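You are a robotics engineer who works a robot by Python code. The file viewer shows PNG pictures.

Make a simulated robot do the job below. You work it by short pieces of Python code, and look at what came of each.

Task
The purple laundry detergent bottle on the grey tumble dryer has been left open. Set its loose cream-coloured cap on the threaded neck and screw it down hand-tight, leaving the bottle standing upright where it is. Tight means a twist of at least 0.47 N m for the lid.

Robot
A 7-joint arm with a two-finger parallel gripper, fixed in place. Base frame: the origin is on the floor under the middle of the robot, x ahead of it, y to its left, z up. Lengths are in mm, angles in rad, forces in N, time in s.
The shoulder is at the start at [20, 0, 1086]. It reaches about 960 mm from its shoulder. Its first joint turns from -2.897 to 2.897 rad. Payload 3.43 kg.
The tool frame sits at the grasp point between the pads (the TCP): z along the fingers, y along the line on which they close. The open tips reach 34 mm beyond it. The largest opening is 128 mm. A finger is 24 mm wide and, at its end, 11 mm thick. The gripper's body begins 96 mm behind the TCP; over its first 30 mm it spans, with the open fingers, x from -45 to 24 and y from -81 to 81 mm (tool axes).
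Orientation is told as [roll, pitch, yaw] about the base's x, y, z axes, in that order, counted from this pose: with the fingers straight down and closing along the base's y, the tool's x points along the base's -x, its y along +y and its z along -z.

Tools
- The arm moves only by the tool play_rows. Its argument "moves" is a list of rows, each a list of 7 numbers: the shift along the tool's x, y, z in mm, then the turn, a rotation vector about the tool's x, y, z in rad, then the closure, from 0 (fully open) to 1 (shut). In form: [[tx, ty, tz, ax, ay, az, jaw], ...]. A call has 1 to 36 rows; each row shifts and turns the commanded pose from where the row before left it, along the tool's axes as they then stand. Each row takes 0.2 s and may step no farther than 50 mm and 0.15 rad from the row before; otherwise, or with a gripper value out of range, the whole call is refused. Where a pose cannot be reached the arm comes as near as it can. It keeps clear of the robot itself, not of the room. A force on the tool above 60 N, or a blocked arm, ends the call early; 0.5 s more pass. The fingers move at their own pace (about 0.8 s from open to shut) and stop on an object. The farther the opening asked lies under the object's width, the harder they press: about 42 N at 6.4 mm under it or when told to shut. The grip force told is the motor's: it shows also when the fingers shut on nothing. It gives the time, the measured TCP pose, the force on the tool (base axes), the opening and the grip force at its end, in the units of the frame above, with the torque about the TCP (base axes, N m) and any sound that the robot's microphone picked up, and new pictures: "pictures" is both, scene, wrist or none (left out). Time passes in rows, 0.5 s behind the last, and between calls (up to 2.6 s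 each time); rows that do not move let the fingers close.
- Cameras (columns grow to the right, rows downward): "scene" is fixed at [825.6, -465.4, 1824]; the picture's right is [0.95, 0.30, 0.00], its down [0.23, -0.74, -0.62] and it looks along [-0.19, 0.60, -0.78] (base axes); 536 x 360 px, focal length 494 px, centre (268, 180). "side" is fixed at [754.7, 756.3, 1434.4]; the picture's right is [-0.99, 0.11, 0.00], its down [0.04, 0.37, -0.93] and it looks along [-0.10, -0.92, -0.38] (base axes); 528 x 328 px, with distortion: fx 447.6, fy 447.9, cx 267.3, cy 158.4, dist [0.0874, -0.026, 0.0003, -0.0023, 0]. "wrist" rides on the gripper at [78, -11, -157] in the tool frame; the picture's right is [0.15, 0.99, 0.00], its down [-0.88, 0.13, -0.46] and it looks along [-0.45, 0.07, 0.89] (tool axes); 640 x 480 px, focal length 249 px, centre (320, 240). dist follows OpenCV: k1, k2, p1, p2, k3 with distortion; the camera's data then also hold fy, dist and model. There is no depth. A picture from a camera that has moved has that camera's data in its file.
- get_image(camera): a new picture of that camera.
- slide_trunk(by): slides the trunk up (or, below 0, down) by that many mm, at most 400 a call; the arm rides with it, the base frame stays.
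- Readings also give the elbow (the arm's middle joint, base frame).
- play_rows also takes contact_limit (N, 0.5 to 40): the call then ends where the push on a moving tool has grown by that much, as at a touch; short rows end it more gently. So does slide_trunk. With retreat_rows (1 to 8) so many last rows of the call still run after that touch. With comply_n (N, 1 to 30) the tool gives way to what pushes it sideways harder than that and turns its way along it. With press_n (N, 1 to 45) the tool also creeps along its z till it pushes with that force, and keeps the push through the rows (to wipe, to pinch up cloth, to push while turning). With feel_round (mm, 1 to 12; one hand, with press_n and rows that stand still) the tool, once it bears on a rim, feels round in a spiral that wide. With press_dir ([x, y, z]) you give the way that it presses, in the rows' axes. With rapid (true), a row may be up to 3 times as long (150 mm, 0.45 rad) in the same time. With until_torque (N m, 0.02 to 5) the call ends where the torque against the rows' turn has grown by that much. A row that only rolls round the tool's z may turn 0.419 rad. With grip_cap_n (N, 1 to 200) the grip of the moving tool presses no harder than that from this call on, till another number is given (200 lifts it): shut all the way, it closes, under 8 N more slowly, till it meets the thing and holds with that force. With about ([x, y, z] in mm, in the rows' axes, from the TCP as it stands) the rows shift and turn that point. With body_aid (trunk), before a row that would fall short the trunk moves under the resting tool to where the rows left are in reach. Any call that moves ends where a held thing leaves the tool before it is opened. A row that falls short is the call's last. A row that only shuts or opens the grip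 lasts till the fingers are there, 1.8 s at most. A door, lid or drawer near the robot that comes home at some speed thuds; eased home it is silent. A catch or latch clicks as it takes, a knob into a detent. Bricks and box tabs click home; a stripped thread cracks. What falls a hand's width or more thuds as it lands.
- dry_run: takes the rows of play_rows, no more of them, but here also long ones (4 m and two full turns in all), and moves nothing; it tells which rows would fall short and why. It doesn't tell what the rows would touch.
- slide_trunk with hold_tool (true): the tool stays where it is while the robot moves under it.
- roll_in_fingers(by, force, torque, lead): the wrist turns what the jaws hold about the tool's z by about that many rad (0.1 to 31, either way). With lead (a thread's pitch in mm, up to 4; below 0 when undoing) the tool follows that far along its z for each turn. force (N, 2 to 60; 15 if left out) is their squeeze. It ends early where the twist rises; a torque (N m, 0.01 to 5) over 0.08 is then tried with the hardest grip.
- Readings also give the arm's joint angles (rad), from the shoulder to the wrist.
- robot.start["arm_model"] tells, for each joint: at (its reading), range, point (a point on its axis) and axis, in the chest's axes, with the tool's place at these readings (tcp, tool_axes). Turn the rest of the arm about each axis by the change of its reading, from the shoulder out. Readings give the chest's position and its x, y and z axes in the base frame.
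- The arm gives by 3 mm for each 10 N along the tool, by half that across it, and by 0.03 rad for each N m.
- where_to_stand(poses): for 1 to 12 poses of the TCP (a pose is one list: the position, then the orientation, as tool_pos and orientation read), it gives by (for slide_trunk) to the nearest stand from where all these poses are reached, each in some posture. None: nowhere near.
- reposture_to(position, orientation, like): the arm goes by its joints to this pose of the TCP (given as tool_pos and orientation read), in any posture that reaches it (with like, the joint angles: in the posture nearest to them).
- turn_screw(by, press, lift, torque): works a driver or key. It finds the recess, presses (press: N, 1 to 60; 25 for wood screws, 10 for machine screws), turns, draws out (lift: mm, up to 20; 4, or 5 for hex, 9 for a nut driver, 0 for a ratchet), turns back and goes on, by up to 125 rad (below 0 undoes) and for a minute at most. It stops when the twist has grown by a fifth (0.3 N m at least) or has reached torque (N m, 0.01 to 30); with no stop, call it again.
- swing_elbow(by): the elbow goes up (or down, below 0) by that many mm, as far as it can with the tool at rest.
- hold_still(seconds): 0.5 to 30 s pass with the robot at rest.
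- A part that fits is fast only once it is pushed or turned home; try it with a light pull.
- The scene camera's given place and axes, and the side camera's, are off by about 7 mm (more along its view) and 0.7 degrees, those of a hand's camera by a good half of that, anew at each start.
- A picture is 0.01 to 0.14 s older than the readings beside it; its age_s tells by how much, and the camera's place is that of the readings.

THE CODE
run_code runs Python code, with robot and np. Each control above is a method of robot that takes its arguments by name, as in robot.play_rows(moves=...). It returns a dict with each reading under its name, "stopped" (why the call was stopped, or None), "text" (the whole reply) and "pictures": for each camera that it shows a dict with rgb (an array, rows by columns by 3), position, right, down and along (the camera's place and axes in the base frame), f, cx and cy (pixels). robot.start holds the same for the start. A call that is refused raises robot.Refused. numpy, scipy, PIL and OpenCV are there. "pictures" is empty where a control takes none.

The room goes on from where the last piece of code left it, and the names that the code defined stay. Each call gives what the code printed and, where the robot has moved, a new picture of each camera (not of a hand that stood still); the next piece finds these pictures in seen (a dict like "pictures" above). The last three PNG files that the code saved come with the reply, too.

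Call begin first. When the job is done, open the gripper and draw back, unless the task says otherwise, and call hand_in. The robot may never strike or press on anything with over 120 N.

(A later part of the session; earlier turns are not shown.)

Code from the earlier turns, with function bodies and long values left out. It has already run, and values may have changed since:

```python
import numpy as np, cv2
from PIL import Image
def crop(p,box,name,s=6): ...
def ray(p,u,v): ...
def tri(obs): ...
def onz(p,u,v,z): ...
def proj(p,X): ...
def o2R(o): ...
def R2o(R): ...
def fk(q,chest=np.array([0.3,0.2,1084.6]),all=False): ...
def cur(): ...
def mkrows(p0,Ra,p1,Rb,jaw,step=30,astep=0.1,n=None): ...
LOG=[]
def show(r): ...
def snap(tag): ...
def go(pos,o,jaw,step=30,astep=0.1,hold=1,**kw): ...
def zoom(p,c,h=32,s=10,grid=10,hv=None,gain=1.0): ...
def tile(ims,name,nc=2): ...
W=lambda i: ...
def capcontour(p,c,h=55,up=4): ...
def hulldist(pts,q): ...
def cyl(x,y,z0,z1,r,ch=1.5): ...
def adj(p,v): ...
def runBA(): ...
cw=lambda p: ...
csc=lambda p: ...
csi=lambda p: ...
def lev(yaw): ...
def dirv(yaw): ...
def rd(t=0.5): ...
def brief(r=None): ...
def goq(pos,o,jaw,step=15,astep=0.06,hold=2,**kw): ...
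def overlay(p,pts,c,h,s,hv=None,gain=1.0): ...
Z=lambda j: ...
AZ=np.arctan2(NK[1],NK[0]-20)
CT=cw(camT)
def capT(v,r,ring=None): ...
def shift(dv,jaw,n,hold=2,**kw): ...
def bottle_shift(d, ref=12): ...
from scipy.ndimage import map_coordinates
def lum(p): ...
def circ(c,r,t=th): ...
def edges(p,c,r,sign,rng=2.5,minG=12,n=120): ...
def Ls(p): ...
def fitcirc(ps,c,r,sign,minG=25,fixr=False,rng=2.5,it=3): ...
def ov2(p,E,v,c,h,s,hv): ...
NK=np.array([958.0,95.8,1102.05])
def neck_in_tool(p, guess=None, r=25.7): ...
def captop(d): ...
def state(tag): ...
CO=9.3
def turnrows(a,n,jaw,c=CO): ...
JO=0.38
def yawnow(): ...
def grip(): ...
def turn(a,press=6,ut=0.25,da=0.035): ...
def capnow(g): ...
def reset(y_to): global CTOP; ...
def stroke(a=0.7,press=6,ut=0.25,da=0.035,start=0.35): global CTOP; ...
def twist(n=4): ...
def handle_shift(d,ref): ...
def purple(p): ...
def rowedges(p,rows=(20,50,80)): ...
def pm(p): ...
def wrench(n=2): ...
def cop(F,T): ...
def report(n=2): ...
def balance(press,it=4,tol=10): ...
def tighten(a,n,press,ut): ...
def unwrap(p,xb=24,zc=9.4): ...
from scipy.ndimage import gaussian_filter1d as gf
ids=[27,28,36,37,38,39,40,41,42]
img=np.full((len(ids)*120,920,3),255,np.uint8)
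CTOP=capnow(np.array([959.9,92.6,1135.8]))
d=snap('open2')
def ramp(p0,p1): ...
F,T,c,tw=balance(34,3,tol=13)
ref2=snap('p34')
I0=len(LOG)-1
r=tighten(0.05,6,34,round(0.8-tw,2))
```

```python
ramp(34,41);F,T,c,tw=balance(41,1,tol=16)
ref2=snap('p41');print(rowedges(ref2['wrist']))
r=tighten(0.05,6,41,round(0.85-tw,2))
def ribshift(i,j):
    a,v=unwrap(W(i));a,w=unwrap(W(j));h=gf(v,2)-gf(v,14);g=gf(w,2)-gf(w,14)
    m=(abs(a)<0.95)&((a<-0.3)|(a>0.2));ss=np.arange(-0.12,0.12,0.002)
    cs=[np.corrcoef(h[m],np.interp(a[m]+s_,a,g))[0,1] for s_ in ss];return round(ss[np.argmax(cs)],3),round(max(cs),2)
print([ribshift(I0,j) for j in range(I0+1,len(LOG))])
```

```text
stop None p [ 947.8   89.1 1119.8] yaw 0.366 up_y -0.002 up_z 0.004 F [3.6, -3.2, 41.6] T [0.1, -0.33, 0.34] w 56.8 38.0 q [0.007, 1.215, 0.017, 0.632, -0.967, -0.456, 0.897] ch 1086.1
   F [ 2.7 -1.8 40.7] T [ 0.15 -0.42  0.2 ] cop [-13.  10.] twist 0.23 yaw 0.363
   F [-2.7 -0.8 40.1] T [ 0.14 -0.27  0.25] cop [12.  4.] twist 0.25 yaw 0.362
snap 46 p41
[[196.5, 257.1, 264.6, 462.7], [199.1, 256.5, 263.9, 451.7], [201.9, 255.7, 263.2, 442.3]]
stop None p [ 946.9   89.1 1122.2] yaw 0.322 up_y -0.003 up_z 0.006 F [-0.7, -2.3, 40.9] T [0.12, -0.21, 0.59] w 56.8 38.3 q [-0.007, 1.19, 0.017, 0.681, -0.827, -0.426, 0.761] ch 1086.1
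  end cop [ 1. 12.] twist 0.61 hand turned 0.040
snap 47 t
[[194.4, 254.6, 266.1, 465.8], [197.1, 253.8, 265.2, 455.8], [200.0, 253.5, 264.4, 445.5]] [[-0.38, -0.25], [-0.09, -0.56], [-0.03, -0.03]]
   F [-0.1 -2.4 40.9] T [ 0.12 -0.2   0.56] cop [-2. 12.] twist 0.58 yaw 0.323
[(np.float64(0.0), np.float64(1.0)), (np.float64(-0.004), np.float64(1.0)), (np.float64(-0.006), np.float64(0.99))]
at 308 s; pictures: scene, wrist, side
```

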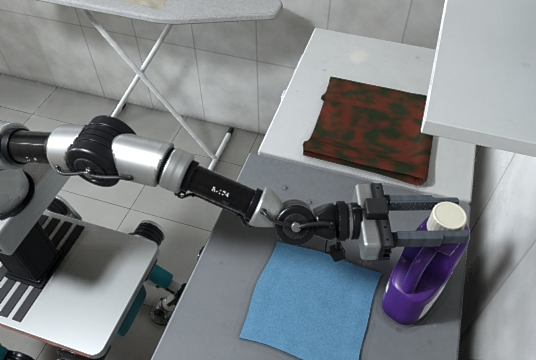

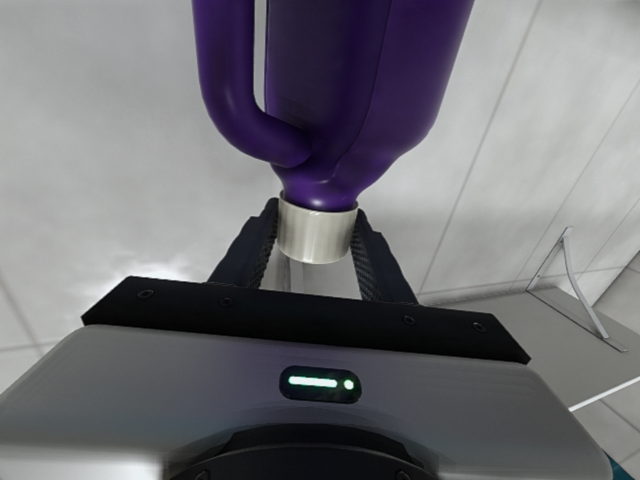

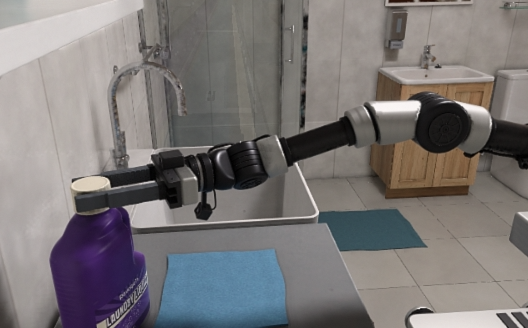

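```python
F,T,c,tw=report()
r=tighten(0.04,5,42,round(max(0.8-tw,0.2),2))
print([ribshift(I0,j) for j in range(I0+1,len(LOG))])
```

```text
F [-0.4 -2.6 40.7] T [ 0.15 -0.2   0.54] cop [-1. 14.] twist 0.56 yaw 0.322
stop None p [ 946.5   89.6 1122. ] yaw 0.288 up_y -0.004 up_z 0.010 F [-0.8, -1.5, 40.9] T [0.18, -0.13, 0.66] w 56.8 38.4 q [-0.028, 1.175, 0.0, 0.716, -0.693, -0.414, 0.648] ch 1086.1
  end cop [-0.  9.] twist 0.67 hand turned 0.034
snap 48 t
[[192.6, 252.4, 267.1, 468.2], [195.4, 251.8, 266.2, 458.2], [198.3, 251.5, 265.3, 447.9]] [[-0.78, -0.49], [-0.34, -0.87], [-0.17, 0.05]]
   F [-1.2 -1.5 41. ] T [ 0.2  -0.21  0.56] cop [ 3. 10.] twist 0.57 yaw 0.286
[(np.float64(0.0), np.float64(1.0)), (np.float64(-0.004), np.float64(1.0)), (np.float64(-0.006), np.float64(0.99)), (np.float64(-0.008), np.float64(0.98))]
at 311 s; pictures: scene, wrist, side
```

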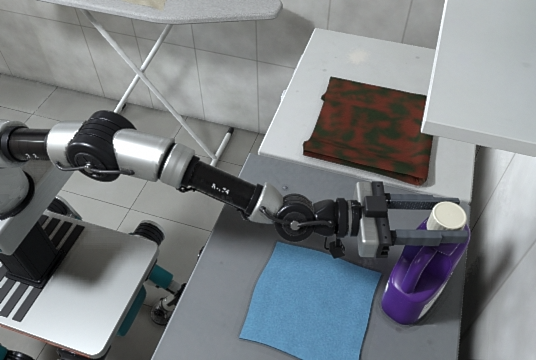

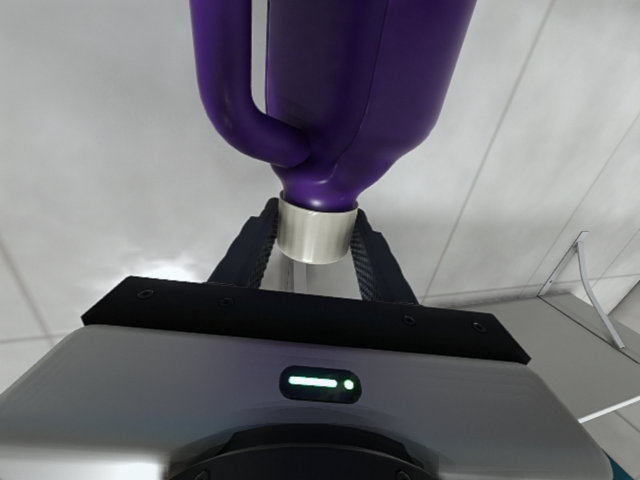

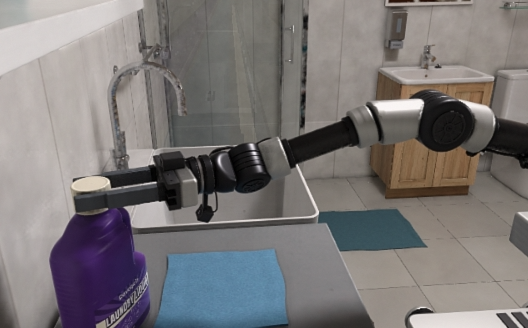

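```python
r=robot.play_rows(moves=[[0,0,0,-0.004,0,0,1]]*3+[Z(1)],about=[0,0,CO],press_n=41,press_dir=[1,0,0]);brief(r)
ramp(42,26);balance(26,1,tol=20)
ramp(26,12);balance(12,1,tol=20)
ramp(12,2);report()
r=robot.play_rows(moves=[Z(0.58),Z(0.56),Z(0.55),Z(0.5),Z(JO),Z(0.2),Z(0.2),Z(0.2)]);brief(r)
d=snap('released');print(handle_shift(d,LOG[17]))
r=robot.play_rows(moves=[[-1,0,-8,0,0,0,0.2]]*14+[Z(0.2)],contact_limit=3);brief(r)
```

```text
stop None p [ 946.7   89.6 1122. ] yaw 0.283 up_y -0.002 up_z 0.012 F [-3.2, -1.7, 40.7] T [0.24, -0.39, 0.29] w 56.8 38.1 q [-0.03, 1.176, -0.002, 0.714, -0.681, -0.41, 0.641] ch 1086.1
stop None p [ 946.9   89.  1121.6] yaw 0.284 up_y -0.001 up_z 0.006 F [-5.1, -0.3, 26.7] T [0.34, -0.05, 0.13] w 56.8 37.8 q [-0.026, 1.175, 0.003, 0.714, -0.691, -0.407, 0.649] ch 1086.9
   F [-5.7  0.3 26.8] T [ 0.33 -0.06  0.1 ] cop [36.  4.] twist 0.08 yaw 0.281
   F [-5.7 -0.2 26. ] T [ 0.31 -0.1   0.08] cop [38.  8.] twist 0.07 yaw 0.282
stop None p [ 948.7   88.9 1121.2] yaw 0.279 up_y 0.001 up_z 0.005 F [-3.6, 1.8, 11.6] T [0.32, 0.0, 0.14] w 56.8 38.0 q [-0.028, 1.168, 0.002, 0.723, -0.679, -0.405, 0.639] ch 1085.4
   F [-3.5  0.9 12.2] T [0.28 0.   0.12] cop [36. -0.] twist 0.11 yaw 0.277
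   F [-3.5  0.6 12. ] T [ 0.25 -0.13  0.08] cop [41.  3.] twist 0.07 yaw 0.277
stop None p [ 948.4   89.  1121.8] yaw 0.272 up_y 0.001 up_z 0.002 F [-2.0, 2.4, 2.4] T [0.35, -0.12, 0.11] w 56.8 38.6 q [-0.031, 1.159, -0.002, 0.735, -0.653, -0.403, 0.618] ch 1085.2
   F [-1.7  1.7  2.7] T [ 0.32 -0.1   0.08] cop [ 38. -10.] twist 0.06 yaw 0.272
stop None p [ 949.5   88.9 1119. ] yaw 0.272 up_y -0.008 up_z -0.004 F [-0.1, -0.8, 0.1] T [-0.03, 0.03, -0.02] w 102.6 0.1 q [-0.031, 1.161, -0.003, 0.73, -0.665, -0.396, 0.621] ch 1085.2
snap 49 released
[[-4.38, -0.77], [-12.02, 35.71], [-3.95, -2.21]]
stop None p [ 841.6   59.8 1132.2] yaw 0.269 up_y -0.008 up_z -0.004 F [-0.8, -0.5, -0.4] T [0.0, 0.01, 0.01] w 102.6 0.0 q [-0.026, 0.782, -0.063, 1.438, -0.452, -0.709, 0.391] ch 1085.2
at 333 s; pictures: scene, wrist, side
```

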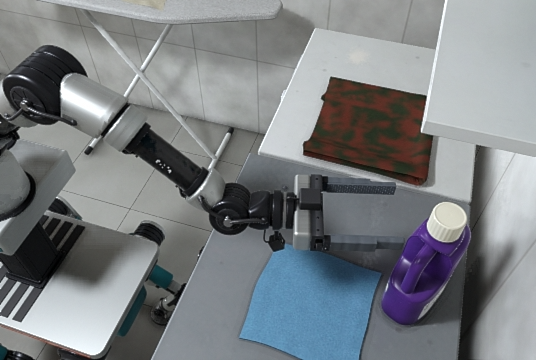

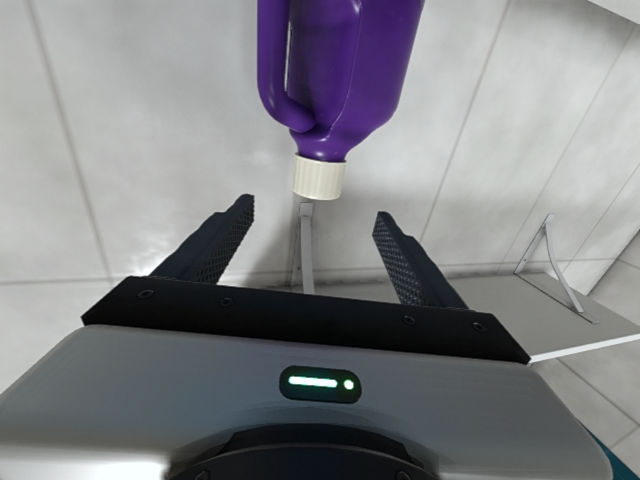

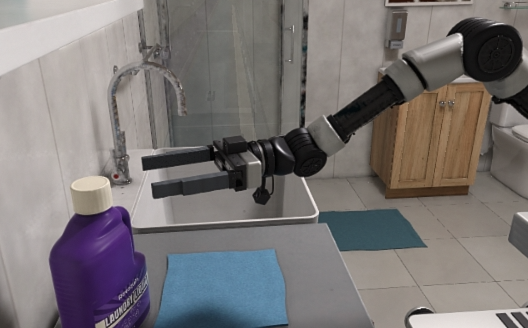

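```python
goq([680,40,1220],[0,-1.15,0.1],0,step=20)
rd(2);d=snap('final')
c=capnow(np.array([957.8,91.9,1135.9]));print('cap top',c.round(1),'moved',np.linalg.norm(c[:2]-NK[:2]).round(1),handle_shift(d,LOG[17]))
tile([zoom(LOG[0]['scene'],(370,235),h=140,s=2,hv=120,grid=40),zoom(d['scene'],(370,235),h=140,s=2,hv=120,grid=40)],'a.png')
tile([zoom(d['side'],(95,225),h=55,s=5,hv=55,grid=20),zoom(d['wrist'],(325,125),h=55,s=5,hv=55,grid=20)],'b.png')
```

```text
stop None p [ 679.6   38.9 1220.5] yaw 0.100 up_y 0.002 up_z -0.408 F [-0.5, -0.3, 0.2] T [0.03, 0.04, -0.01] w 127.7 0.1 q [0.271, 0.187, 0.347, 1.819, -0.747, -0.003, 0.679] ch 1085.2
snap 50 final
cap top [ 956.9   91.1 1135.8] moved 4.9 [[-4.42, -0.77], [-0.32, -0.42], [-3.83, -1.75]]
at 337 s; pictures: scene, wrist, side, a.png, b.png
```

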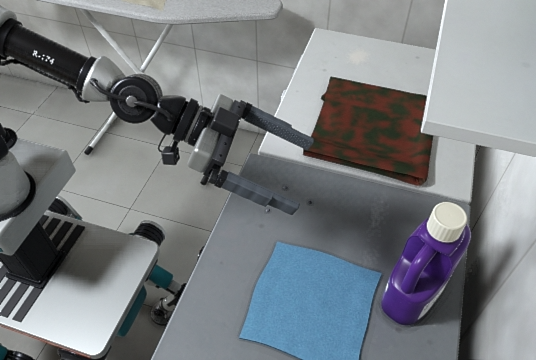

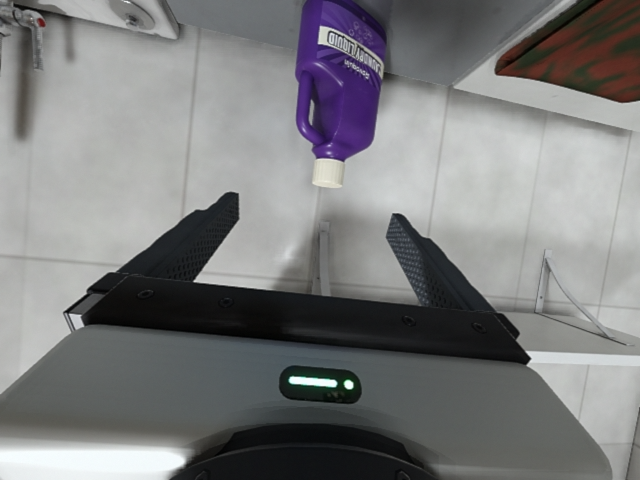

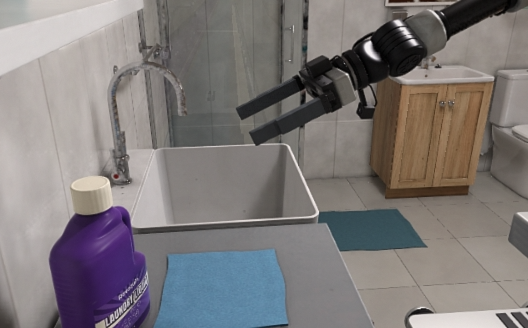

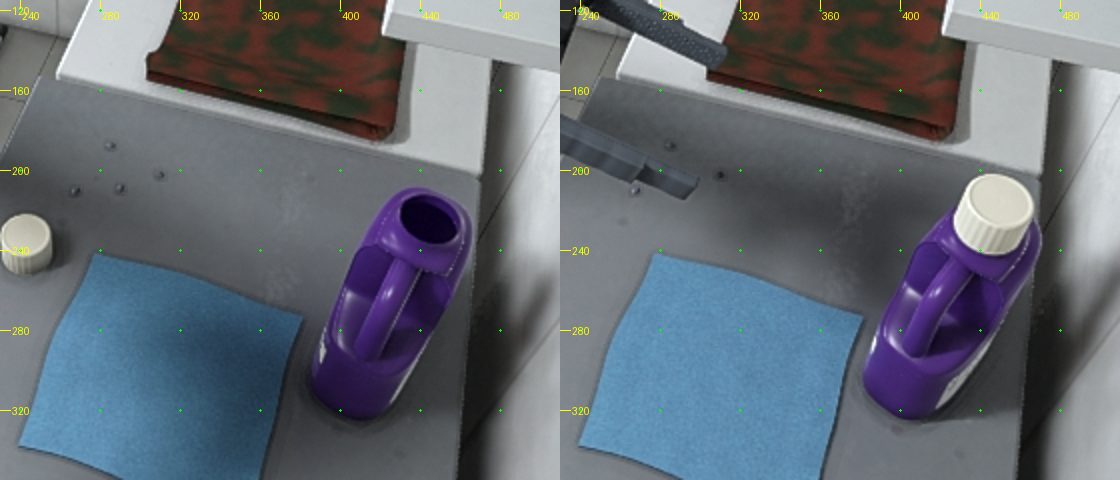

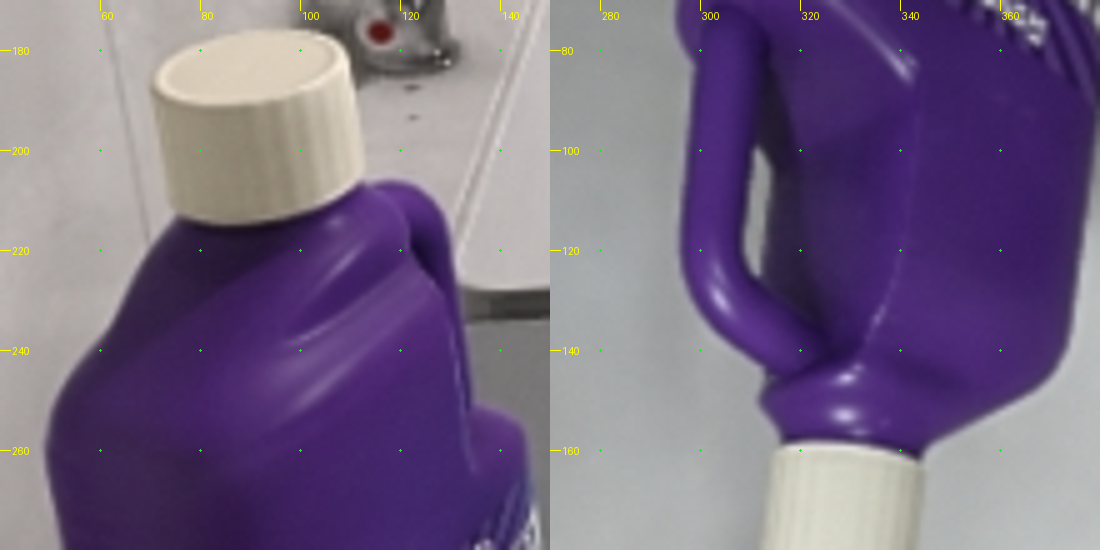

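Request:
hand_in()

```text
Handed in.
```

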